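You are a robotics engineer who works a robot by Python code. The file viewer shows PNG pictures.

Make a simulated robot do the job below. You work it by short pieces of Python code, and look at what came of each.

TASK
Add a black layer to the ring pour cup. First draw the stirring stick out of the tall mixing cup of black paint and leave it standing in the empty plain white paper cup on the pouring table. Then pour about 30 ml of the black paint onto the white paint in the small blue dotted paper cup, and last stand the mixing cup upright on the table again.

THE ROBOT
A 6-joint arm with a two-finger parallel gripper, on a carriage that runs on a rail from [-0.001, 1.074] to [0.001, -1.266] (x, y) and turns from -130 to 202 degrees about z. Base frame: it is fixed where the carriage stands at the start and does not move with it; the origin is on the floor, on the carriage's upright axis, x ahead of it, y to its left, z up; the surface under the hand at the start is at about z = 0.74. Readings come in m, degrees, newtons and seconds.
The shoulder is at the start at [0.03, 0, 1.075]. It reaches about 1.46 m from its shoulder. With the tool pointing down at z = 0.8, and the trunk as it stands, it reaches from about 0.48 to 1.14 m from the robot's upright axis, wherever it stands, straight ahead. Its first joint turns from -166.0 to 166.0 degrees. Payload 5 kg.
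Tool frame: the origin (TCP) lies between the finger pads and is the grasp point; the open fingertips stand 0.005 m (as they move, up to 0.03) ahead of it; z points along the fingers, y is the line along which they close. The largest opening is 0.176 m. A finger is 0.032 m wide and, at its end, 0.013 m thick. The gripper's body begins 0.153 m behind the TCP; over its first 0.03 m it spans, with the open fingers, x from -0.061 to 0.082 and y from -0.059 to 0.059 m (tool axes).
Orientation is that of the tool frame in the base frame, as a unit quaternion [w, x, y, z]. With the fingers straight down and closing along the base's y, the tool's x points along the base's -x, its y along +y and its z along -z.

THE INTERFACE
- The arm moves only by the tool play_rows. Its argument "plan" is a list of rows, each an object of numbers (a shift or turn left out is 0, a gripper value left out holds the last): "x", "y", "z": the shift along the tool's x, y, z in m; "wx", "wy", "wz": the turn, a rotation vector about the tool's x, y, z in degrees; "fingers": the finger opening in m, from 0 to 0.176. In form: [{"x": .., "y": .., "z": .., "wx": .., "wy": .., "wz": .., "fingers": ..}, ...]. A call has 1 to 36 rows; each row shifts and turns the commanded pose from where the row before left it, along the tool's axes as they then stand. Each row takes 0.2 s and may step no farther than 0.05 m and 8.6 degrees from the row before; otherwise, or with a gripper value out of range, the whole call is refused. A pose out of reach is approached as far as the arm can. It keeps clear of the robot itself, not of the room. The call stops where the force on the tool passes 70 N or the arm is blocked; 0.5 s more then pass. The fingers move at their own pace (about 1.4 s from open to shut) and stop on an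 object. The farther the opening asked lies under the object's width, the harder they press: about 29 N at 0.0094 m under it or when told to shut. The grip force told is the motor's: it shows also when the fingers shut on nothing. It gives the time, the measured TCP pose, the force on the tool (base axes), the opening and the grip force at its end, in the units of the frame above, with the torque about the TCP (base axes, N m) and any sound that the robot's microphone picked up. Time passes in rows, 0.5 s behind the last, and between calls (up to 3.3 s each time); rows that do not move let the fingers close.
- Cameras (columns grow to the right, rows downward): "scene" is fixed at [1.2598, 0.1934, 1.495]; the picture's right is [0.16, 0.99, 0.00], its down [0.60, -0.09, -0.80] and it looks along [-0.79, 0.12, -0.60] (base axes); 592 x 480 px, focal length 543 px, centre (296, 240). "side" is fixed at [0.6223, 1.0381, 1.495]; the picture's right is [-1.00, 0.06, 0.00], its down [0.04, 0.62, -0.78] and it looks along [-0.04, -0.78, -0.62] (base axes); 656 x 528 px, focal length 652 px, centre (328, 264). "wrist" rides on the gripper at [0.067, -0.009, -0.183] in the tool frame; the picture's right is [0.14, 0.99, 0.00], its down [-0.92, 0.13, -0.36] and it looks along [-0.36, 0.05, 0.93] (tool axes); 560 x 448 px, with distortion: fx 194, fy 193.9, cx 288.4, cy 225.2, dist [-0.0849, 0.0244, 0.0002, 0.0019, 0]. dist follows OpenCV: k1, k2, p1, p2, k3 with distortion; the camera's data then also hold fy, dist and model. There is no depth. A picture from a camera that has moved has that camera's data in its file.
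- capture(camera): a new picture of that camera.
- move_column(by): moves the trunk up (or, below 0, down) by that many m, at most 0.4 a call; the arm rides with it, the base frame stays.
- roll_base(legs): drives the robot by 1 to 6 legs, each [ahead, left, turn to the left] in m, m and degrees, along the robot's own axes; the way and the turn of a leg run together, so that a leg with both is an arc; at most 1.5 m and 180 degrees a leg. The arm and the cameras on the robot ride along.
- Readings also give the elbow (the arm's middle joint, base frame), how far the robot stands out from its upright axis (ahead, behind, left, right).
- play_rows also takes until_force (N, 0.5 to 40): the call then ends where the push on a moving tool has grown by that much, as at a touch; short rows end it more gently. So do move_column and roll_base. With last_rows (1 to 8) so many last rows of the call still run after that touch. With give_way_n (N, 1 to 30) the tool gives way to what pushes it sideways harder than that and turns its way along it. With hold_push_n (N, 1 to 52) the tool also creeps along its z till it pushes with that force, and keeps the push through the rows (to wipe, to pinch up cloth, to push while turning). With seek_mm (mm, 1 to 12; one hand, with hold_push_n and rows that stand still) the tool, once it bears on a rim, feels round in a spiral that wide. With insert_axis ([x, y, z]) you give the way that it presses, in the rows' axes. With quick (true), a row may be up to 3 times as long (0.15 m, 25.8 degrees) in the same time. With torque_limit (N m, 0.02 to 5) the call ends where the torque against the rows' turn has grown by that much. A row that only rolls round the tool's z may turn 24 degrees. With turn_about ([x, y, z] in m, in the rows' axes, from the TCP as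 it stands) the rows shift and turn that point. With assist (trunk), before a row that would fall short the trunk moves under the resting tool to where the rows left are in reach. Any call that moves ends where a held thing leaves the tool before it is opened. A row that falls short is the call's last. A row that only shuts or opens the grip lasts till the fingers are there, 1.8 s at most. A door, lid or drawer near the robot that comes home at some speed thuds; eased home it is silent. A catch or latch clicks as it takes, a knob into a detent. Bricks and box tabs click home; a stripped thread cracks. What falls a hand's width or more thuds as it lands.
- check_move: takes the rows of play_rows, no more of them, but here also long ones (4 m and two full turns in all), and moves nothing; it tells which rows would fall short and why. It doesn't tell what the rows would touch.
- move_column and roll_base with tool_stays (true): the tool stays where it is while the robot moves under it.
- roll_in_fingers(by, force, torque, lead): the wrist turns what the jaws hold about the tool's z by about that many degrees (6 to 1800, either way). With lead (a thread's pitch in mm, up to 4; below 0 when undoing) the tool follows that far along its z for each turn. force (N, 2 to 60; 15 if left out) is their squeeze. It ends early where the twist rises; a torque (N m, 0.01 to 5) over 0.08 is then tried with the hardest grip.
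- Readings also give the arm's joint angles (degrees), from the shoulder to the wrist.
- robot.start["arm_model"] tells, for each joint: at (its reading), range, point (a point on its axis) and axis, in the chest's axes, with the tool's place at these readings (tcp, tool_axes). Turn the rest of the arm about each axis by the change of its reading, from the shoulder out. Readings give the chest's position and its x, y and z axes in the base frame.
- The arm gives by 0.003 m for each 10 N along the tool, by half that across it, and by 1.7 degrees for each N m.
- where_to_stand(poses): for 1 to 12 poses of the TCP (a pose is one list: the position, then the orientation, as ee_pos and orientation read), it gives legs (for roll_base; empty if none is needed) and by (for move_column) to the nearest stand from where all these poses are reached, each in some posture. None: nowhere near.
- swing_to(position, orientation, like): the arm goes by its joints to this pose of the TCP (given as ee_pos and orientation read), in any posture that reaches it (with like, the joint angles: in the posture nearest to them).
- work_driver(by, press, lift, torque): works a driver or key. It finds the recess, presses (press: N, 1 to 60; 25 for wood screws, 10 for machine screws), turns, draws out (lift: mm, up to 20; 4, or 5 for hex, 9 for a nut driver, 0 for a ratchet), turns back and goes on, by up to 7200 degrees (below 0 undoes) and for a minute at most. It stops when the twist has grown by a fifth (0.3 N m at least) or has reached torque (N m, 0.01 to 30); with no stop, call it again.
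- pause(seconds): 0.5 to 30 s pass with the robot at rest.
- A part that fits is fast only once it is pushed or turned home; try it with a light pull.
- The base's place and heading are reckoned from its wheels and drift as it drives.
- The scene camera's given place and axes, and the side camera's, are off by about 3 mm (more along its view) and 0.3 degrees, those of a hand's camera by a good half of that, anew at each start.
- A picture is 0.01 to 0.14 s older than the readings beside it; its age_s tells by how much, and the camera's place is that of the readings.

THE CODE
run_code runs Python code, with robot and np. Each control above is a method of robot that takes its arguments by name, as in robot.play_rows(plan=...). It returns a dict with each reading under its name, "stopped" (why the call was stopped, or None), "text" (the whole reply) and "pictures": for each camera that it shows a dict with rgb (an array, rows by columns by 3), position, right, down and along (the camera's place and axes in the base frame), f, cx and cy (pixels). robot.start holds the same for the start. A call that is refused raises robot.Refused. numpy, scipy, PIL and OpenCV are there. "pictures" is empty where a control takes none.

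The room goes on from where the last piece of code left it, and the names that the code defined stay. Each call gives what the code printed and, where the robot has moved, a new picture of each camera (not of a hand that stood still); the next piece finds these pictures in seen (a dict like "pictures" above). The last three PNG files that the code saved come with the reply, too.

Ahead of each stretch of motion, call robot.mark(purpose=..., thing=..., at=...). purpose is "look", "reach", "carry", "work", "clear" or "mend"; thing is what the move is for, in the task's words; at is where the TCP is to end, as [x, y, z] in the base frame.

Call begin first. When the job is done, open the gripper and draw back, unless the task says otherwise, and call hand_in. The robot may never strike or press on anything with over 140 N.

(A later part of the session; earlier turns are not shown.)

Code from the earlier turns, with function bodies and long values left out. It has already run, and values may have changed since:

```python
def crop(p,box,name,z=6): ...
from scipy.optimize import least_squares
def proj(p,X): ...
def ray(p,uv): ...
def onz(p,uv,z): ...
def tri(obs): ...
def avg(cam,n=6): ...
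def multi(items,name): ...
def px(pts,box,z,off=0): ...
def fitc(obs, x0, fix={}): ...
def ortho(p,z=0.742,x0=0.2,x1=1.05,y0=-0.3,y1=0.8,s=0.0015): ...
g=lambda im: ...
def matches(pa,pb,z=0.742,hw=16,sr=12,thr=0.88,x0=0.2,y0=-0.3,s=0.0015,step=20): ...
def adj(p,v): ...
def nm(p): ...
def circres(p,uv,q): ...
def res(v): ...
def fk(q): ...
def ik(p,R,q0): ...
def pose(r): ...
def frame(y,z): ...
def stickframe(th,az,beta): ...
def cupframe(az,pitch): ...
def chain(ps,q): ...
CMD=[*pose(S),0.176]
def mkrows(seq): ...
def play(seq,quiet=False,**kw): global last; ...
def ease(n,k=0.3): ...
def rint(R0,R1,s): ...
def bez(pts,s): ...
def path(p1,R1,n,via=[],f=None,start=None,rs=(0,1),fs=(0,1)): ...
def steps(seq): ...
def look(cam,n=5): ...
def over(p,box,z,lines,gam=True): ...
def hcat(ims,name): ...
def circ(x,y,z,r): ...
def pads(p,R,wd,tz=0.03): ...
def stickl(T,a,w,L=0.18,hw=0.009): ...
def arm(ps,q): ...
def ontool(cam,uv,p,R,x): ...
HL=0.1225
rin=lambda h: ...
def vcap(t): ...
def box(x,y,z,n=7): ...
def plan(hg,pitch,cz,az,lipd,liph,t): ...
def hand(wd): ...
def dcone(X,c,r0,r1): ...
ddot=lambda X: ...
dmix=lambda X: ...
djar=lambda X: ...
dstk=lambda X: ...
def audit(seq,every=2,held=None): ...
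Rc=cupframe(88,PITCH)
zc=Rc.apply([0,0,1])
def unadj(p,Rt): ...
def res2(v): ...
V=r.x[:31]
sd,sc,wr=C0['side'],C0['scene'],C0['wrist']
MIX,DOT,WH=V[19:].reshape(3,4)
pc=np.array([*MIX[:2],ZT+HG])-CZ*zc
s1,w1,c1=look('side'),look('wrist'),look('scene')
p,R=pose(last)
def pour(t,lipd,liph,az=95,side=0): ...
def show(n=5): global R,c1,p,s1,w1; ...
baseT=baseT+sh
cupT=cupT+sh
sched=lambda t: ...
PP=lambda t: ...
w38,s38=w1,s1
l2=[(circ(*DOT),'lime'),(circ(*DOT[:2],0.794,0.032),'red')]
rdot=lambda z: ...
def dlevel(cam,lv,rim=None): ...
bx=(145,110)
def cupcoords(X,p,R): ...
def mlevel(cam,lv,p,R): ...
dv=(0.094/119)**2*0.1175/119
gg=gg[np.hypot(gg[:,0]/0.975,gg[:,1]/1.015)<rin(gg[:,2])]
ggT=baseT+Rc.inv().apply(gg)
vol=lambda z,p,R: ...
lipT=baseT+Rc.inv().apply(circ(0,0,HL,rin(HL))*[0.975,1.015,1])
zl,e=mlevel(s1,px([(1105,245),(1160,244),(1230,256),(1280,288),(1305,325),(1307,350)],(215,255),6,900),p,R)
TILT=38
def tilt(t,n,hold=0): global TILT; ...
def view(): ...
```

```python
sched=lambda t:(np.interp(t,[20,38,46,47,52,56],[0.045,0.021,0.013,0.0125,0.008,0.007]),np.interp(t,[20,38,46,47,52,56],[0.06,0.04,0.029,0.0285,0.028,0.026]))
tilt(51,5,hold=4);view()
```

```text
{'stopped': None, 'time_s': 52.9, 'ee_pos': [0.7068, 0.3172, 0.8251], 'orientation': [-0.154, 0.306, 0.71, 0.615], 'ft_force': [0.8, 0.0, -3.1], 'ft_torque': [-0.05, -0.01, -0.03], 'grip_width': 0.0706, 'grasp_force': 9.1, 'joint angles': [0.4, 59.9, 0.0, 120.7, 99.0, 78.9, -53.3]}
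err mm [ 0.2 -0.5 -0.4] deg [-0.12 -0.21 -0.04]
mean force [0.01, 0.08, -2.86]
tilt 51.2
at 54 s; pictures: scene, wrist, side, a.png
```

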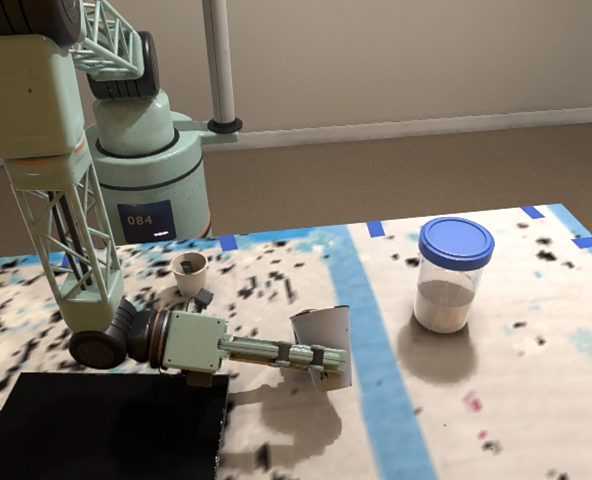

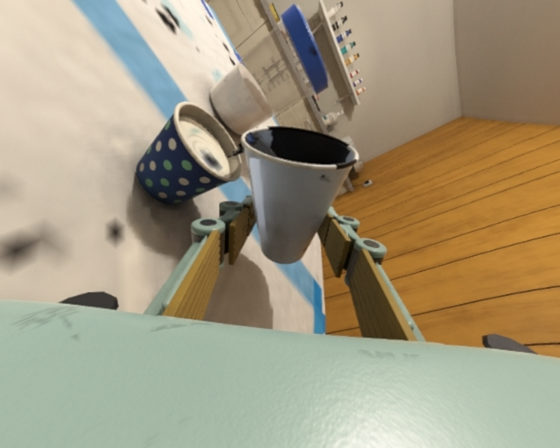

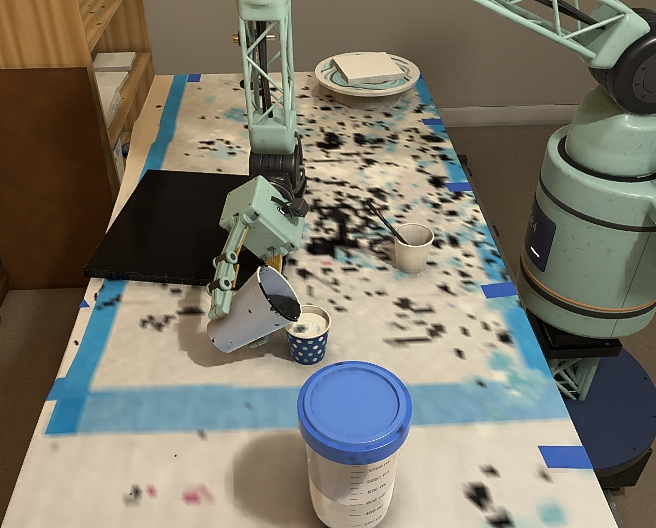

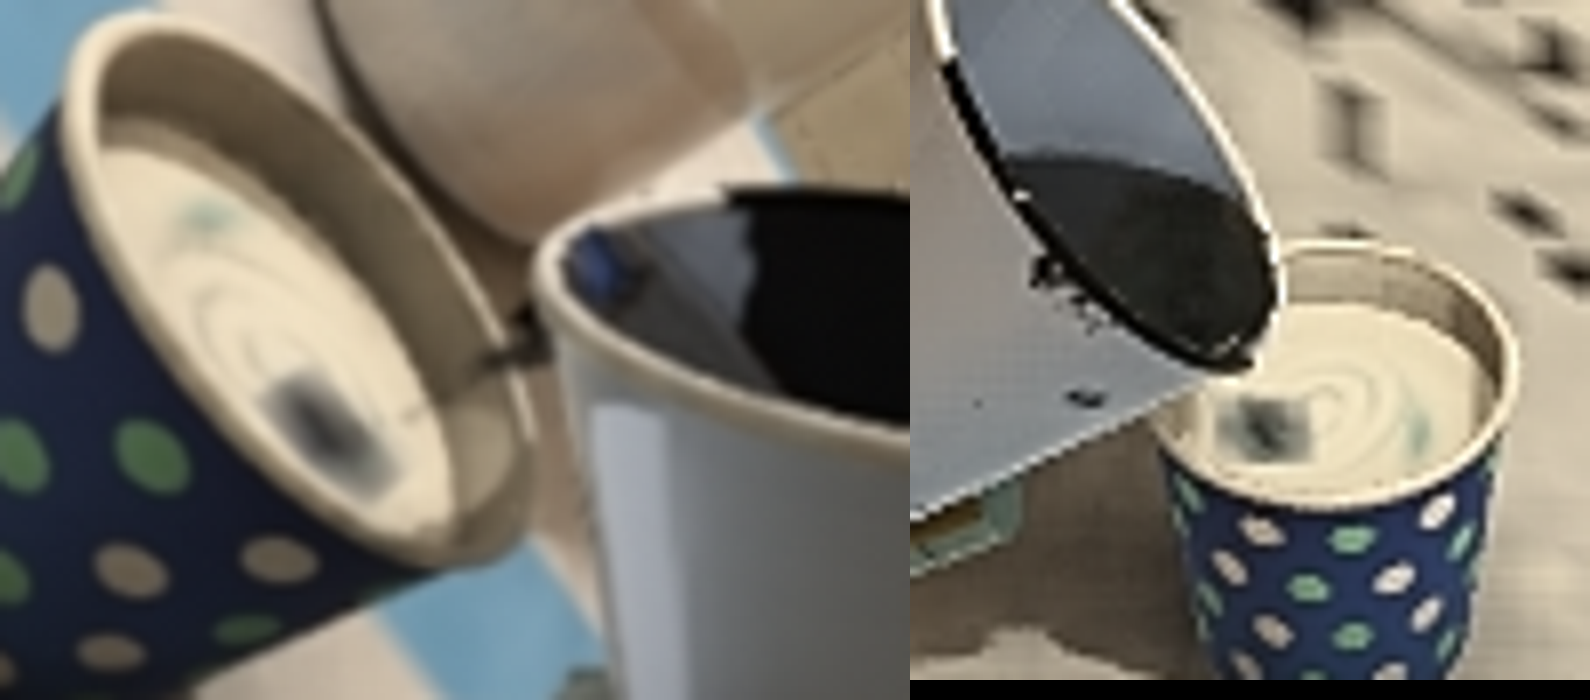

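```python
from scipy.ndimage import map_coordinates
zs=np.arange(0.790,0.8125,0.00025)
def prof(cam,a0,a1):
    an=np.radians(np.linspace(a0,a1,30));G=cam['rgb'].astype(float).mean(2);o=[]
    for z in zs:
        uv=proj(cam,np.c_[DOT[0]+rdot(z)*np.cos(an),DOT[1]+rdot(z)*np.sin(an),np.full(30,z)])-0.5
        o.append(map_coordinates(G,[uv[:,1],uv[:,0]],order=1).mean())
    return np.array(o)
def edge(cam,a0=-130,a1=-90,zmax=0.8062):
    pr=prof(cam,a0,a1);d=np.abs(np.gradient(pr));m=zs<zmax;i=(d*m).argmax();k=slice(max(i-5,0),i+6);return (zs[k]*d[k]**2).sum()/(d[k]**2).sum(),pr
Z0,pr0=edge(s38,zmax=0.803);print(Z0,pr0[::4].round())
ml=lambda z:np.pi*rdot((z+Z0)/2)**2*(z-Z0)*1e6
sched=lambda t:(np.interp(t,[20,38,46,51,54,58],[0.045,0.021,0.012,0.0089,0.005,0.004]),np.interp(t,[20,38,46,51,54,58],[0.06,0.04,0.031,0.0281,0.028,0.026]))
tilt(54,4,hold=2);view()
z,pr=edge(s1);print(z,ml(z),pr[::4].round())
```

```text
0.7964151662709411 [212. 211. 210. 209. 210. 210. 192. 162. 149. 152. 156. 156. 157. 161.
 168. 173. 175. 166. 152. 172. 212. 203. 166.]
{'stopped': None, 'time_s': 58.1, 'ee_pos': [0.705, 0.3149, 0.829], 'orientation': [-0.14, 0.288, 0.712, 0.625], 'ft_force': [0.2, -0.5, -3.2], 'ft_torque': [-0.01, -0.02, 0.01], 'grip_width': 0.0706, 'grasp_force': 9.2, 'joint angles': [0.7, 60.1, 0.0, 121.2, 99.0, 79.9, -56.6]}
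err mm [ 1.8 -2.5 -0.9] deg [ 0.12 -0.01  0.33]
mean force [-0.05, 0.44, -2.82]
tilt 54.02
0.7987000367823627 7.177589035252912 [214. 215. 215. 214. 215. 217. 220. 223. 206. 164. 136. 131. 137. 142.
 148. 152. 155. 145. 131. 152. 197. 195. 163.]
at 59 s; pictures: scene, wrist, side, a.png
```

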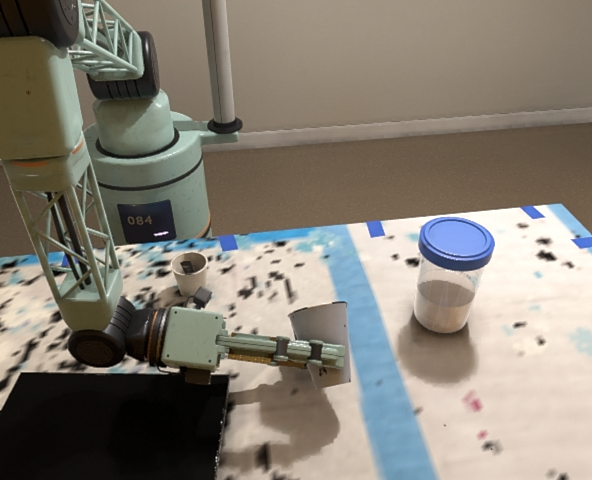

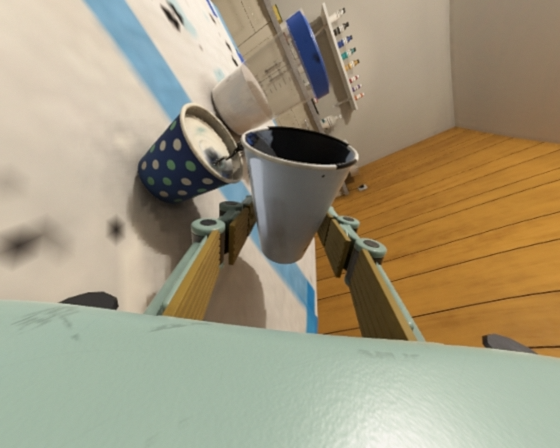

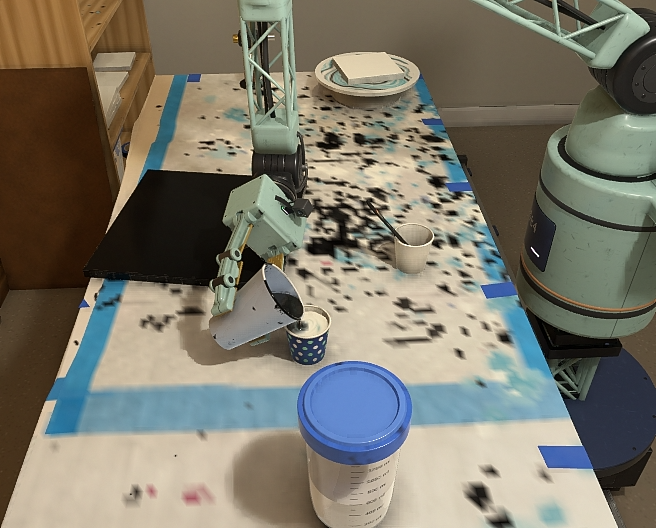

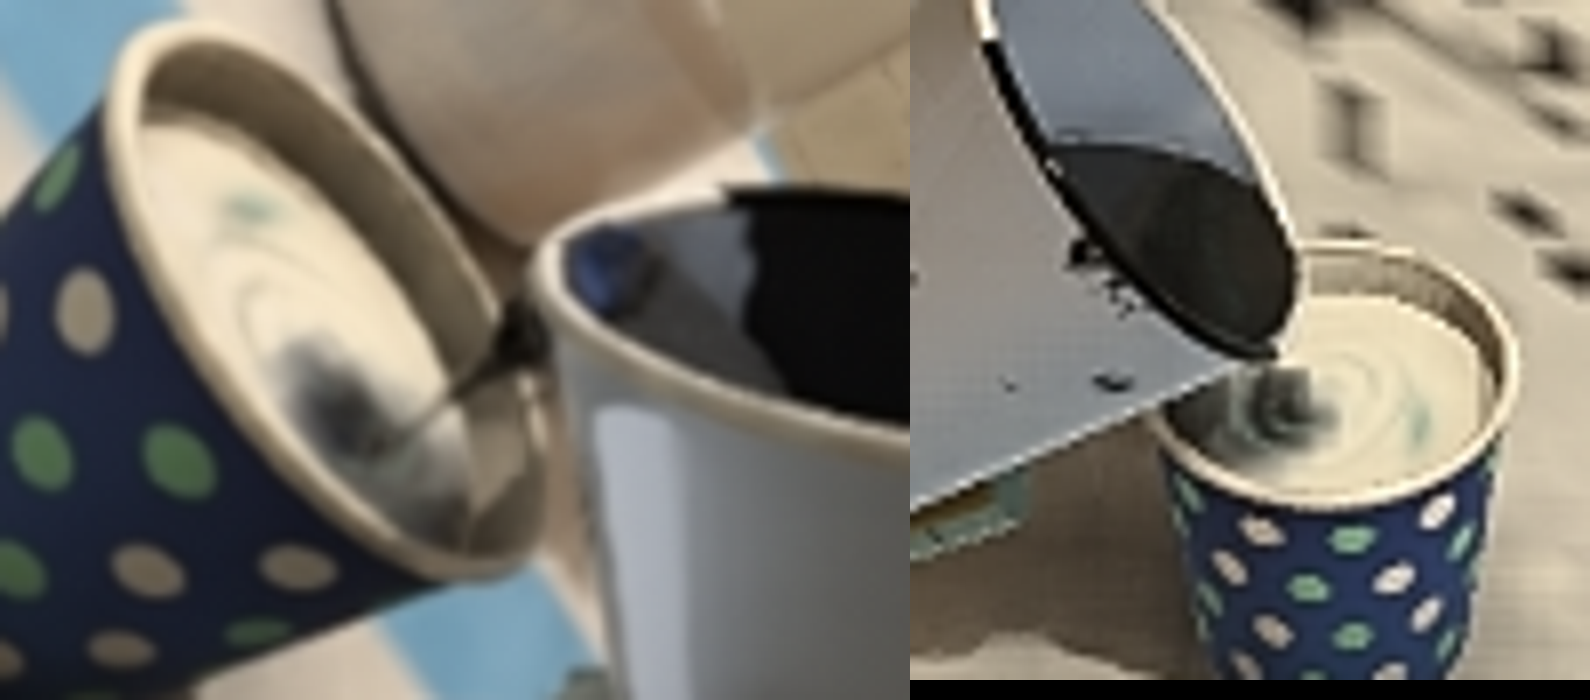

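```python
SEC=[(-110,-92),(-128,-110),(-146,-128)]
def cross(pr,zlo):
    i0=np.searchsorted(zs,zlo);wv=np.median(pr[max(i0-8,0):i0+1])
    if wv>180: th=wv-0.45*(wv-138);k=np.where(pr[i0:]<th)[0]
    elif wv<100: th=(wv+135)/2;k=np.where(pr[i0:]>th)[0]
    else: return np.nan
    if not len(k) or k[0]==0: return np.nan
    i=i0+k[0];return zs[i-1]+0.00025*(pr[i-1]-th)/(pr[i-1]-pr[i])
B0=np.array([cross(prof(s38,*s_),0.7935) for s_ in SEC]);print(B0)
def meas(zprev):
    r=robot.capture(camera='side');cam=adj(r['pictures']['side'],V[:6])
    e=np.array([cross(prof(cam,*s_),zprev-0.003) for s_ in SEC])-B0+Z0
    return r.get('time_s'),np.nanmedian(e),e,cam
log=[];t0,z,e,cam=meas(0.7987);tn=0;log.append((tn,ml(z)));print(t0,ml(z),e.round(4));frames=[cam]
if np.isfinite(z) and ml(z)<26:
    tt=54+np.clip((30-ml(z))/9,0,2.2)
    sq=[(*PP(54+(tt-54)*s),None) for s in ease(3)];TILT=tt;tb=play(sq,quiet=True)['time_s']-1.1;tn=1.1
    for it in range(16):
        t0,z1,e,cam=meas(z);frames.append(cam)
        if not np.isfinite(z1): print('lost');break
        z=z1;log.append((tn,ml(z)));j=max(len(log)-3,0);rate=(log[-1][1]-log[j][1])/(log[-1][0]-log[j][0])
        print(round(tn,1),round(ml(z),1),round(rate,2),e.round(4))
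        if ml(z)+0.75*rate>=30:break
        tn=robot.pause(seconds=0.5)['time_s']-tb
    tilt(44,4,hold=10)
elif ml(z)>=26: tilt(44,4,hold=10)
view();print(meas(z)[1:3],ml(meas(z)[1]))
hcat([over(f_,(278,295,338,355),5,[],False) for f_ in frames[::max(1,len(frames)//5)]],'b.png')
```

```text
[0.79666882 0.79635326 0.79597168]
None 18.494811377496276 [0.8017 0.8022 0.8022]
1.1 20.0 1.34 [0.8018 0.8027 0.8029]
1.7 22.5 2.35 [0.8021 0.8034 0.8035]
2.3 23.4 2.87 [0.8029 0.8037 0.804 ]
2.9 25.0 2.13 [0.8039 0.8042 0.8045]
3.4 25.9 2.28 [0.8038 0.8045 0.8055]
4.0 26.2 1.07 [0.8037 0.8046 0.8055]
4.6 25.8 -0.14 [0.8041 0.8044 0.8055]
5.2 29.4 2.62 [0.8055 0.805  0.8055]
{'stopped': None, 'time_s': 69.9, 'ee_pos': [0.7103, 0.3158, 0.8194], 'orientation': [-0.197, 0.344, 0.703, 0.591], 'ft_force': [0.1, -0.3, -3.0], 'ft_torque': [-0.03, 0.02, -0.02], 'grip_width': 0.0706, 'grasp_force': 8.7, 'joint angles': [0.4, 59.7, 0.0, 119.2, 96.9, 76.9, -44.3]}
err mm [ 0.3 -2.1 -0.8] deg [-0.12 -0.04  0.09]
mean force [-0.13, 0.03, -2.53]
tilt 44.03
(np.float64(0.8058555839769176), array([0.80580466, 0.80585558, 0.80635362])) 30.14894648152936
at 71 s; pictures: scene, wrist, side, a.png
```

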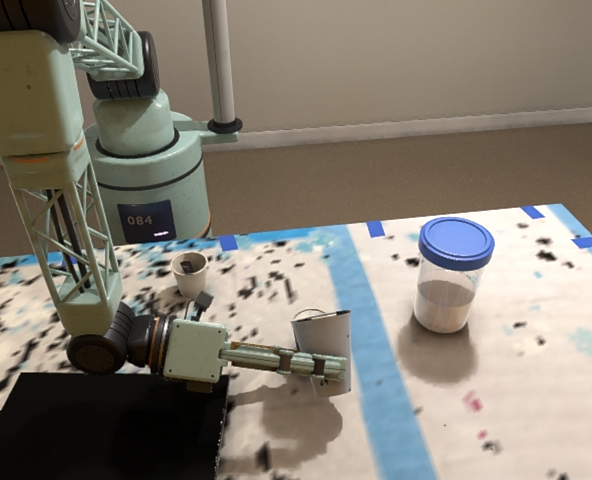

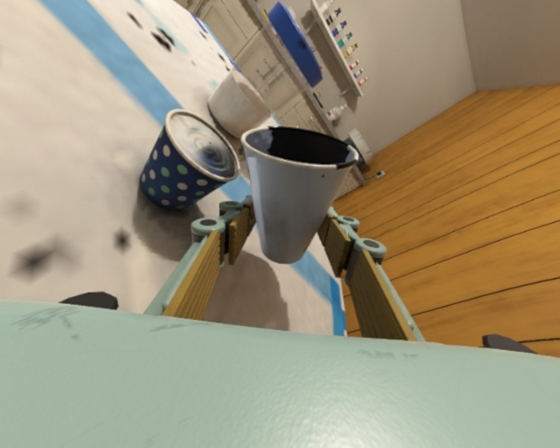

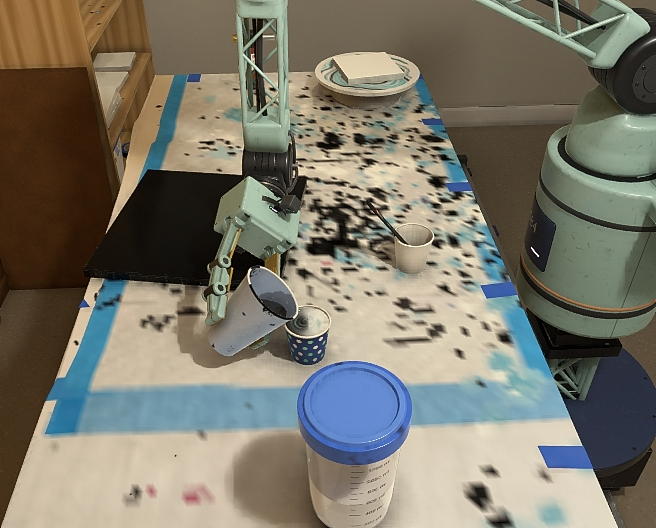

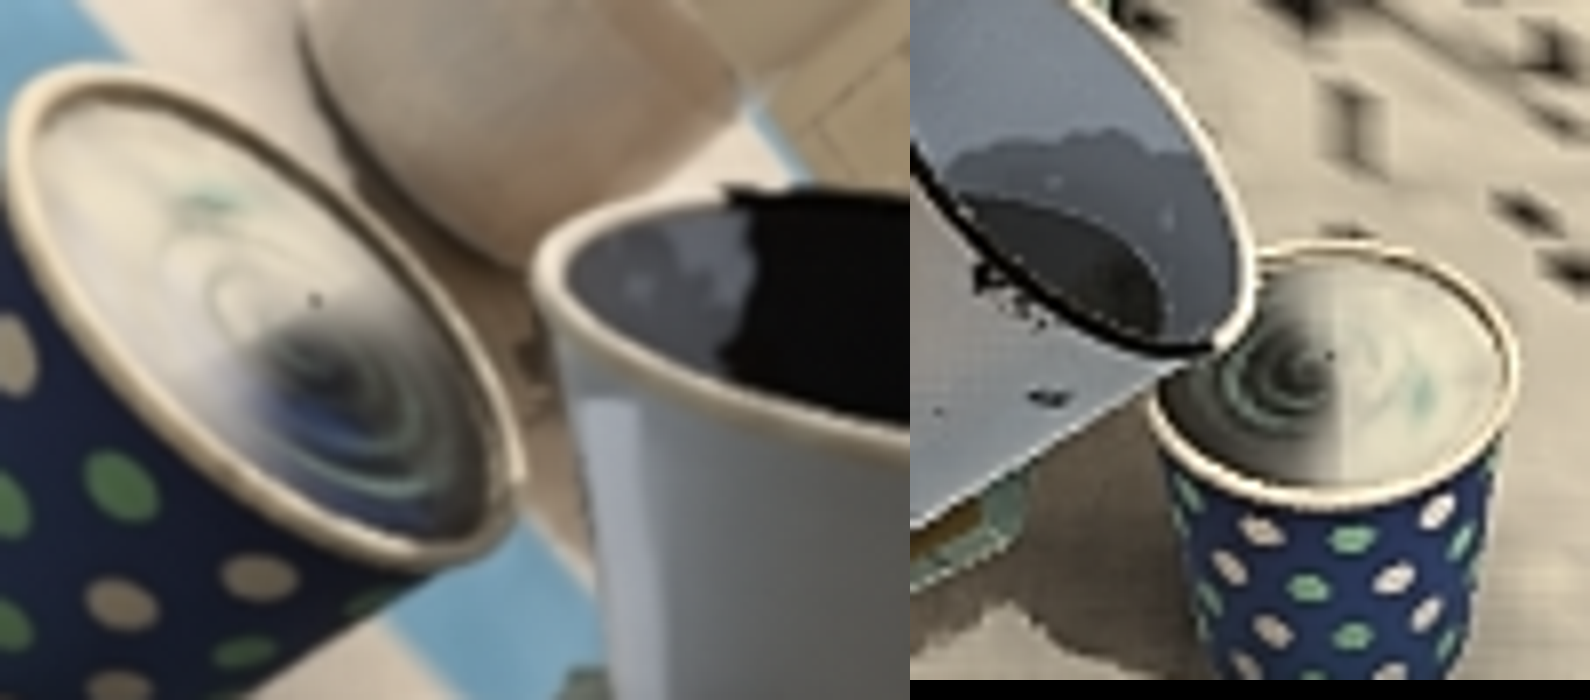

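```python
bx=(165,100)
q_=dlevel(w1,px([(70,103),(130,102),(200,130),(290,192),(370,268),(440,360),(485,460)],bx,7),px([(18,150),(35,90),(100,75),(200,107),(300,175),(390,262),(470,365),(513,470),(490,540),(420,552),(330,522),(220,450),(120,350),(45,240)],bx,7))
print(q_,'ml by wrist',np.pi*rdot(0.801)**2*(q_[0]-0.79632)*1e6)
assert 26<np.pi*rdot(0.801)**2*(q_[0]-0.79632)*1e6
ss=ease(30,0.33);seq=[];p0=CMD[0].copy();pend=pc+[0,0,0.004]
for s in ss:
    u=np.clip(1-s/0.55,0,1);t=44*u**1.5
    seq.append((bez([p0,p0+[0.05,0,0.008],[0.775,0.40,0.835],pc+[0,0,0.05],pend],s),pour(t,0,0,95-7*min(1,s/0.9))[1],None))
print(steps(seq));CMD[2]=0.074;audit(seq,every=3,held=cupT);CMD[2]=0.0675
assert min(ddot(p_+R_.apply(np.vstack([hand(0.074),cupT]))) for p_,R_,_ in seq)>0.006
robot.mark(purpose='carry',thing='mixing cup',at=pc.tolist())
seq+=[(pc+[0,0,dz],Rc,None) for dz in(0.002,0.0,0.0,0.0,0.0)]
r=play(seq);print(r.get('mean force'))
ls=show()
hcat([over(w1,(215,100,375,275),5,ls),over(s1,(100,380,260,528),5,[(circ(*MIX),'lime')])],'a.png')
hcat([over(s1,(230,285,350,385),6,[],False),over(c1,(265,295,365,395),6,[],False)],'b.png')
```

```text
(np.float64(0.8057), np.float64(1.23), array([0.6103, 0.3268, 0.8065, 0.0353])) ml by wrist 30.338358878224792
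(np.float64(0.0179), np.float64(4.4))
0 [0.71  0.318 0.82 ] f 0.074 stick 0.078 dot 0.009 mix 0.163 jar 0.160 minz 0.767 [  0.  60.   0. 119.  97.  77. -44.]
3 [0.718 0.319 0.821] f 0.074 stick 0.090 dot 0.013 mix 0.159 jar 0.162 minz 0.768 [  0.  59.   0. 118.  96.  76. -38.]
6 [0.732 0.325 0.824] f 0.074 stick 0.121 dot 0.019 mix 0.147 jar 0.165 minz 0.769 [ -0.  58.   0. 115.  94.  74. -25.]
9 [0.748 0.347 0.827] f 0.074 stick 0.166 dot 0.037 mix 0.118 jar 0.161 minz 0.774 [ -2.  58.   0. 112.  92.  72.  -8.]
12 [0.761 0.388 0.83 ] f 0.074 stick 0.199 dot 0.052 mix 0.074 jar 0.148 minz 0.780 [ -6.  58.   0. 108.  91.  71.   8.]
15 [0.769 0.439 0.83 ] f 0.074 stick 0.210 dot 0.071 mix 0.023 jar 0.126 minz 0.782 [ -9.  59.   0. 105.  93.  70.  17.]
18 [0.773 0.491 0.825] f 0.074 stick 0.207 dot 0.066 mix -0.029 jar 0.105 minz 0.777 [-13.  60.   0. 104.  98.  69.  17.]
21 [0.775 0.531 0.814] f 0.074 stick 0.203 dot 0.064 mix -0.024 jar 0.092 minz 0.766 [-16.  61.   0. 103. 102.  68.  17.]
24 [0.775 0.548 0.801] f 0.074 stick 0.205 dot 0.061 mix -0.006 jar 0.087 minz 0.754 [-17.  62.   0. 102. 104.  67.  17.]
27 [0.775 0.551 0.793] f 0.074 stick 0.207 dot 0.061 mix -0.003 jar 0.087 minz 0.745 [-18.  62.   0. 101. 104.  67.  16.]
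29 [0.775 0.551 0.791] f 0.074 stick 0.207 dot 0.061 mix -0.002 jar 0.087 minz 0.744 [-18.  63.   0. 101. 104.  67.  16.]
{'stopped': None, 'time_s': 77.9, 'ee_pos': [0.7756, 0.5513, 0.7862], 'orientation': [-0.409, 0.581, 0.561, 0.425], 'ft_force': [-0.7, -0.3, -3.4], 'ft_torque': [-0.02, -0.01, 0.03], 'grip_width': 0.0706, 'grasp_force': 8.2, 'joint angles': [-17.6, 63.0, 0.0, 101.3, 104.3, 67.7, 15.8]}
err mm [ 0.5  0.1 -0.7] deg [ 0.28 -0.1  -0.07]
[0.05, -0.24, -2.58]
at 78 s; pictures: scene, wrist, side, a.png, b.png
```

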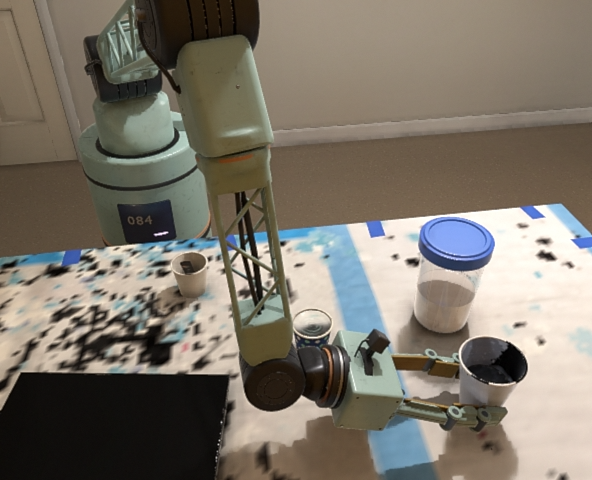

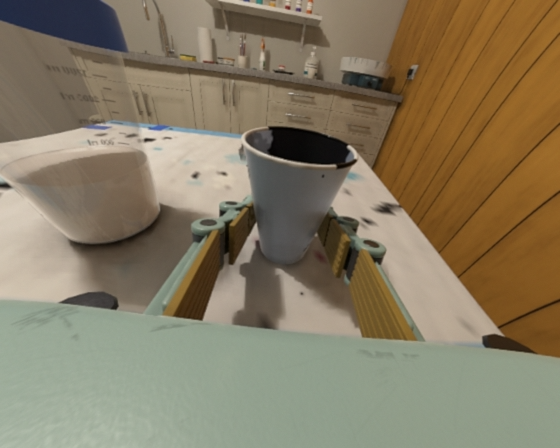

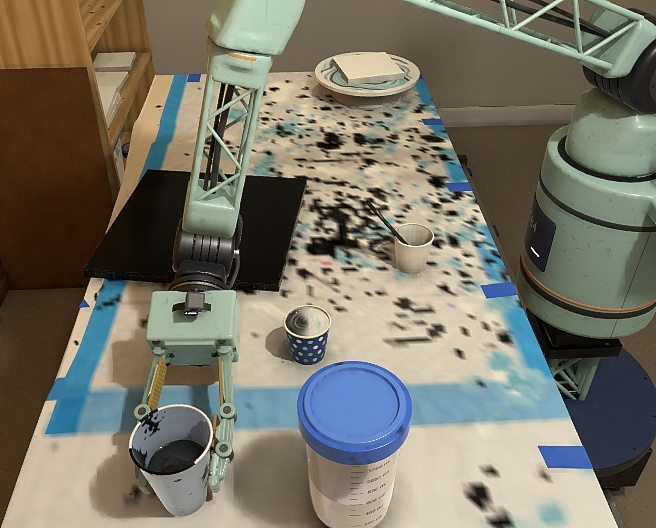

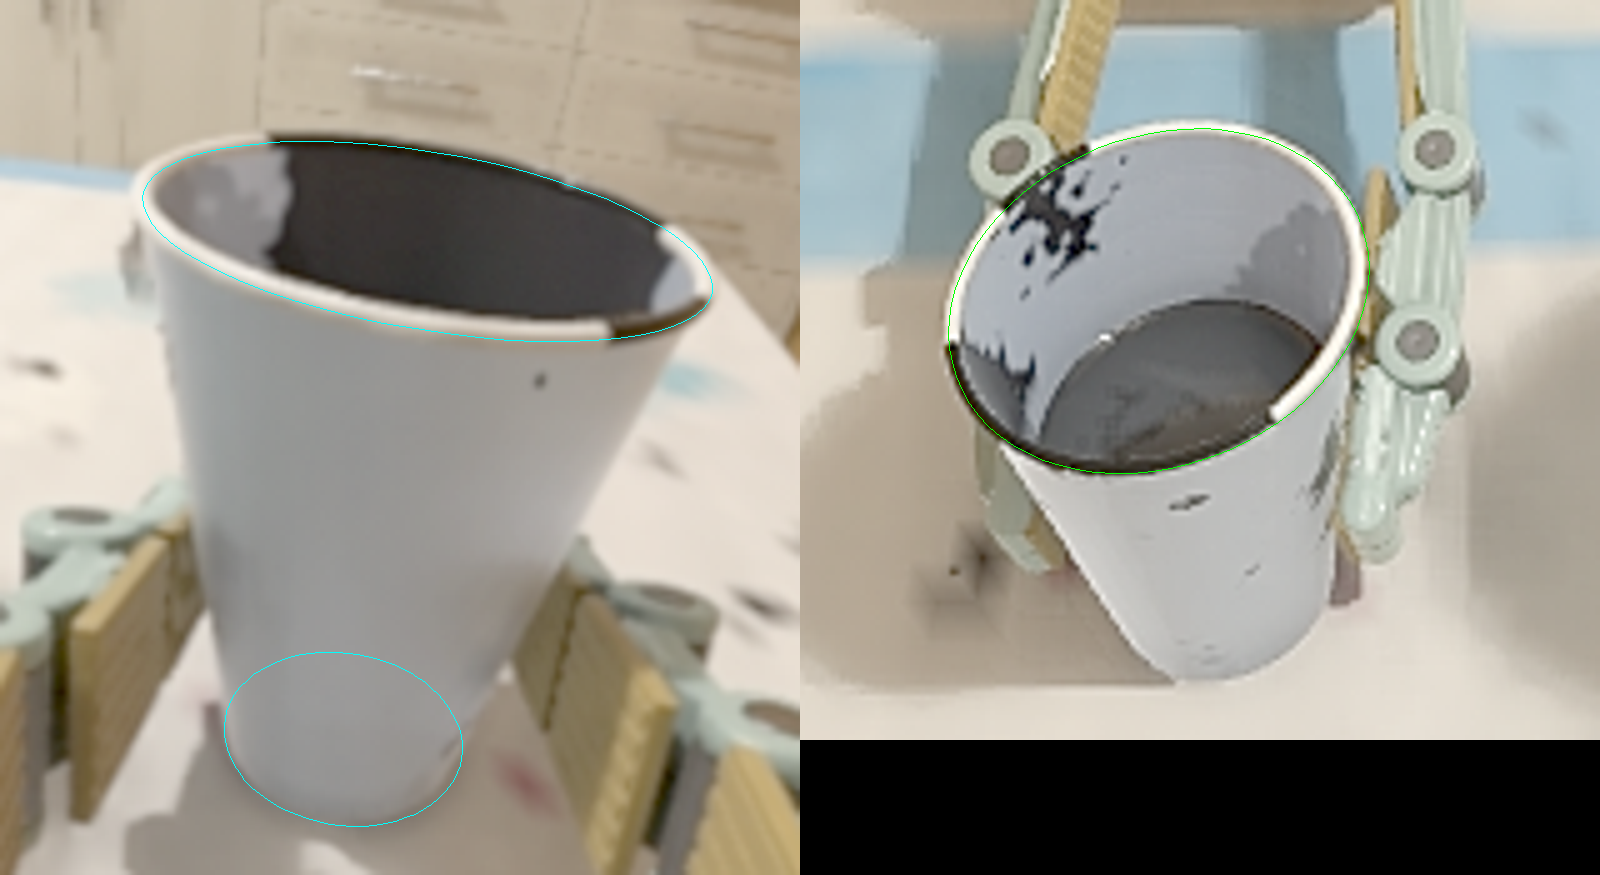

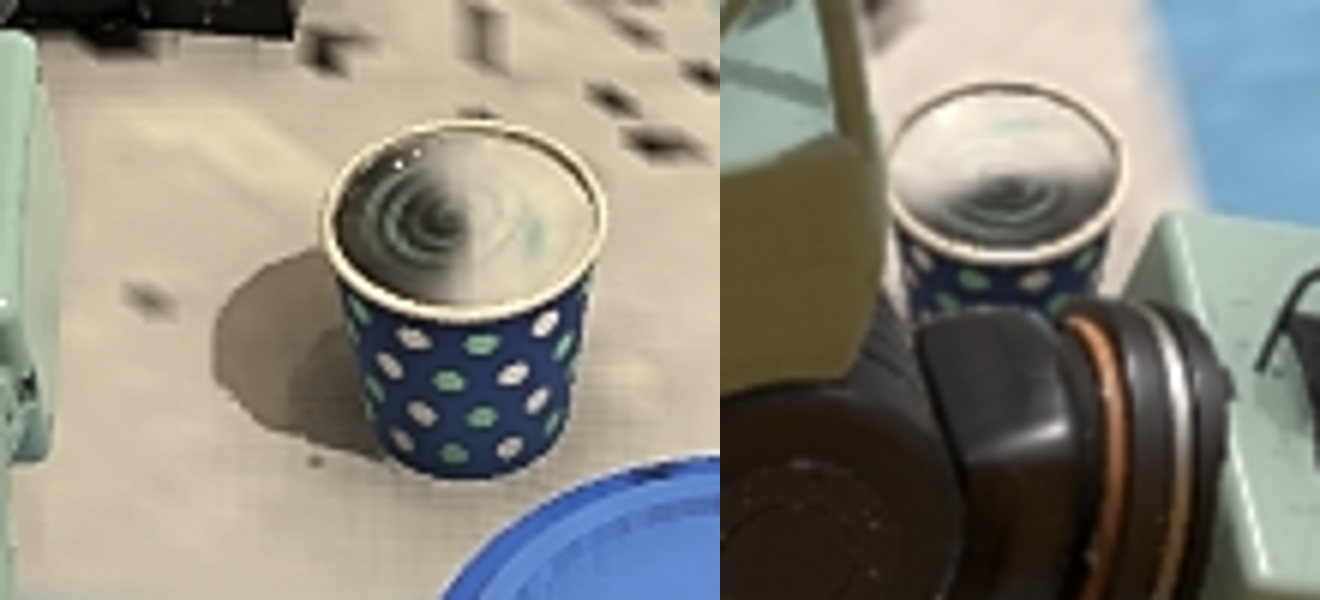

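```python
pd=pc-[0,0,0.0015]
robot.mark(purpose='carry',thing='mixing cup',at=pd.tolist())
r=play([(pd,Rc,None)]*4);print(r.get('mean force'))
```

```text
{'stopped': None, 'time_s': 79.1, 'ee_pos': [0.7759, 0.5497, 0.7867], 'orientation': [-0.409, 0.581, 0.561, 0.425], 'ft_force': [0.9, 0.6, 1.6], 'ft_torque': [0.0, -0.03, -0.02], 'grip_width': 0.0706, 'grasp_force': 8.3, 'joint angles': [-17.6, 63.1, 0.0, 101.2, 104.3, 67.7, 15.8]}
err mm [ 0.8 -1.5  1.3] deg [ 0.28 -0.1  -0.07]
[0.1, 1.21, 0.96]
at 79 s; pictures: scene, wrist, side
```

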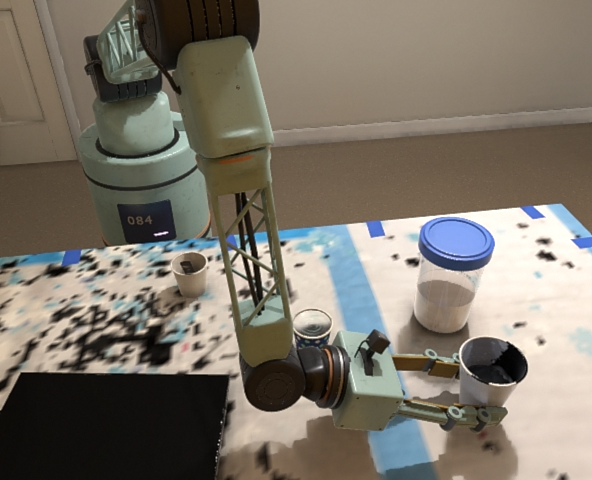

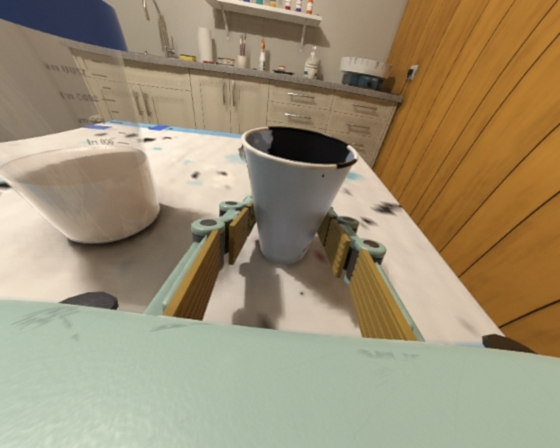

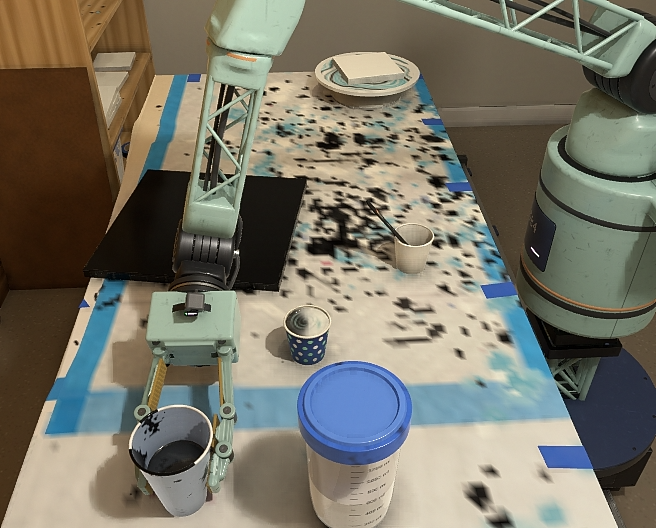

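```python
pf=pd-0.13*zc+[0.01,-0.01,0.10]
op=[(pd,Rc,f) for f in(0.076,0.092,0.112)]
seq=op+path(pf,Rc,13,via=[pd-0.12*zc])
assert min(dmix(p_+R_.apply(hand(0.112))) for p_,R_,_ in seq[3:])>0.01 and min(ddot(p_+R_.apply(hand(0.112))) for p_,R_,_ in seq)>0.03
robot.mark(purpose='clear',thing='mixing cup',at=pf.tolist())
play(seq);show()
hcat([over(s1,(100,190,460,528),2,[],False),over(sd,(100,190,460,528),2,[],False)],'a.png')
hcat([over(s1,(115,395,225,490),7,[(circ(*MIX),'lime'),(circ(*MIX[:2],0.8143,0.0385),'red'),(circ(*MIX[:2],0.8077,0.0375),'yellow')]),over(s1,(350,185,450,285),7,[],False)],'b.png')
```

```text
{'stopped': None, 'time_s': 84.3, 'ee_pos': [0.7803, 0.4177, 0.9244], 'orientation': [-0.408, 0.581, 0.562, 0.424], 'ft_force': [0.0, -0.7, -0.1], 'ft_torque': [-0.01, -0.01, -0.01], 'grip_width': 0.1114, 'grasp_force': 0.0, 'joint angles': [-7.7, 51.0, 0.0, 107.6, 92.3, 69.8, 22.3]}
err mm [-0.5  0.1 -1.2] deg [ 0.1  -0.15 -0.01]
at 85 s; pictures: scene, wrist, side, a.png, b.png
```

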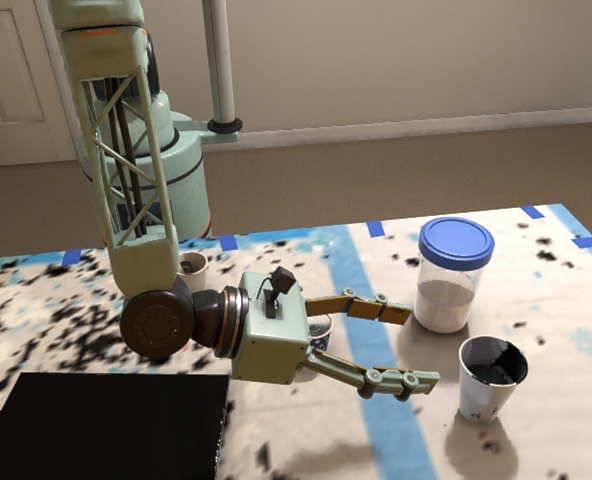

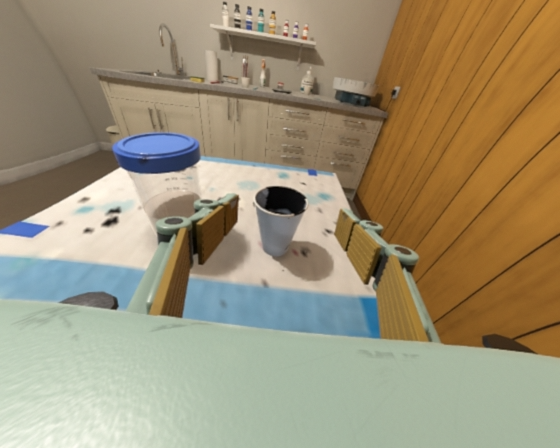

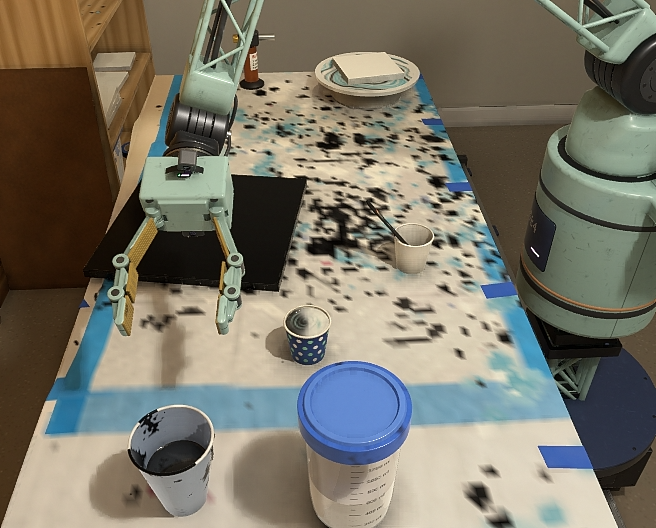

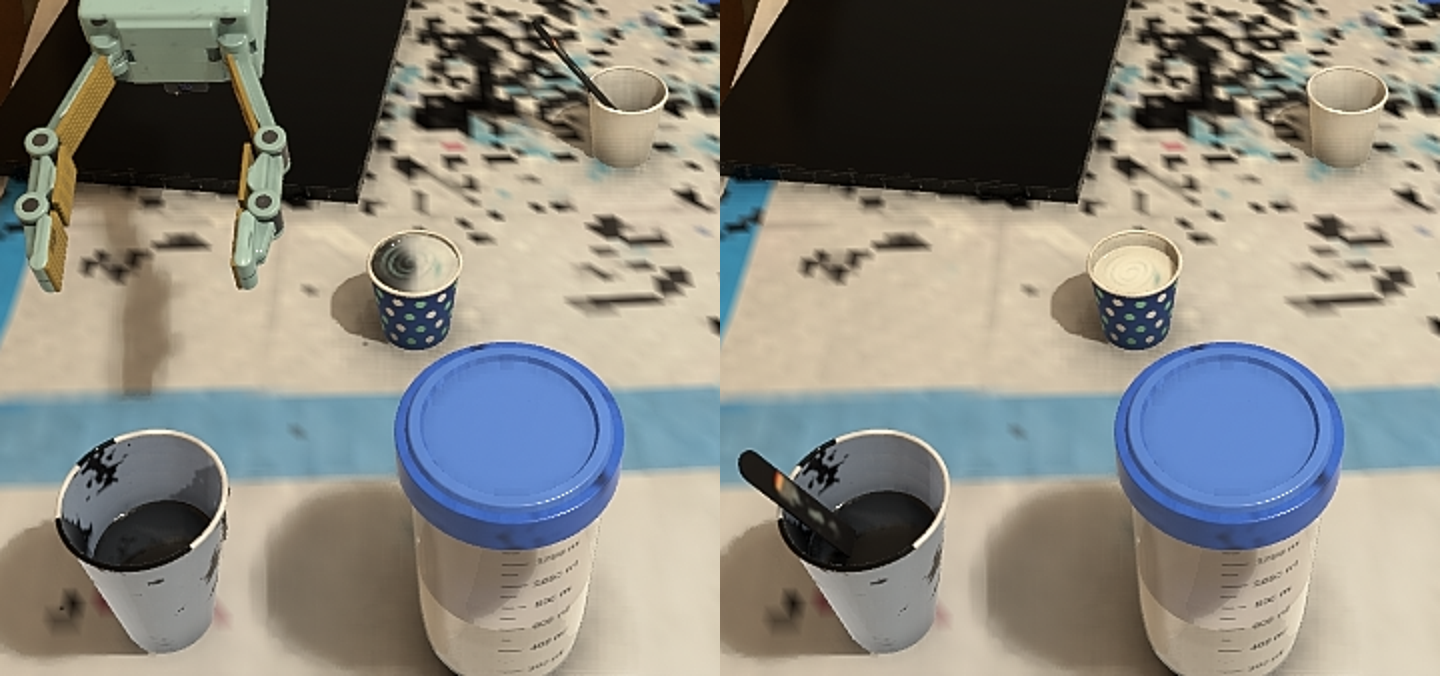

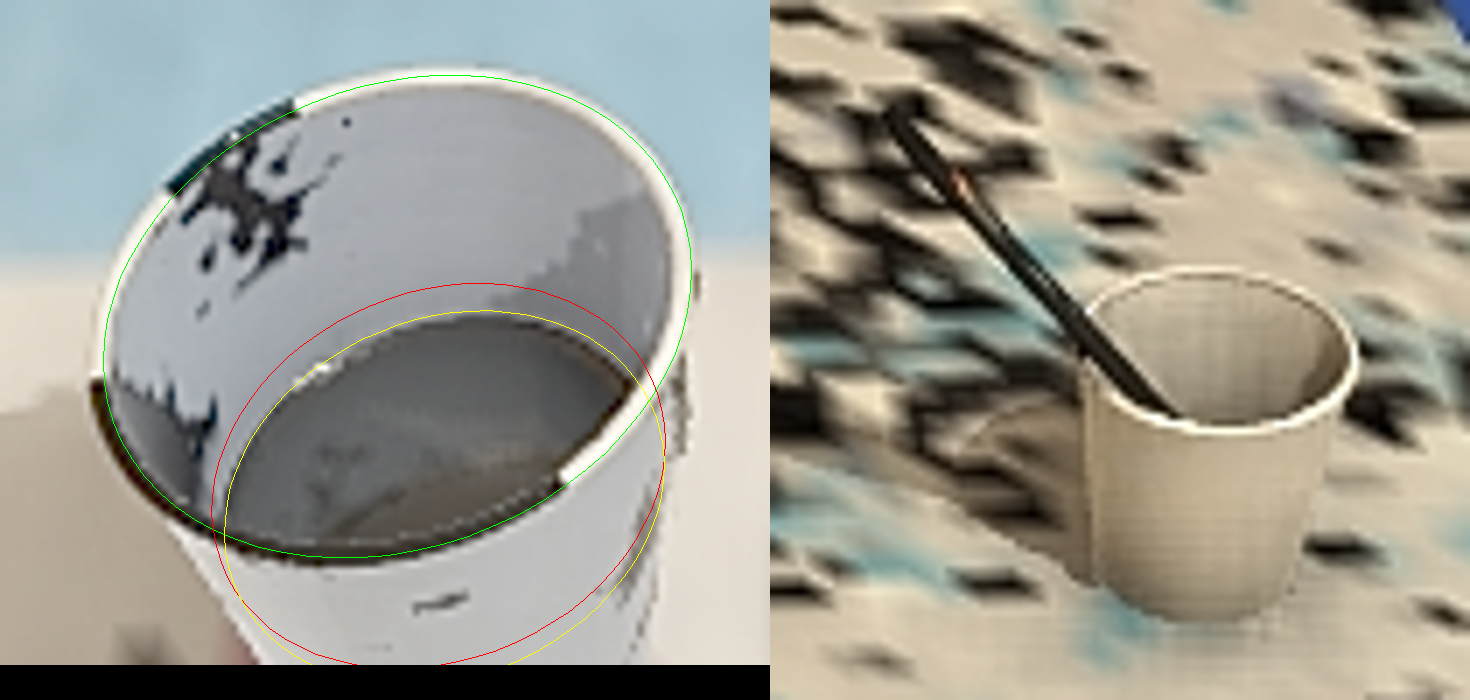

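Request:
hand_in()

```text
Handed in.
```

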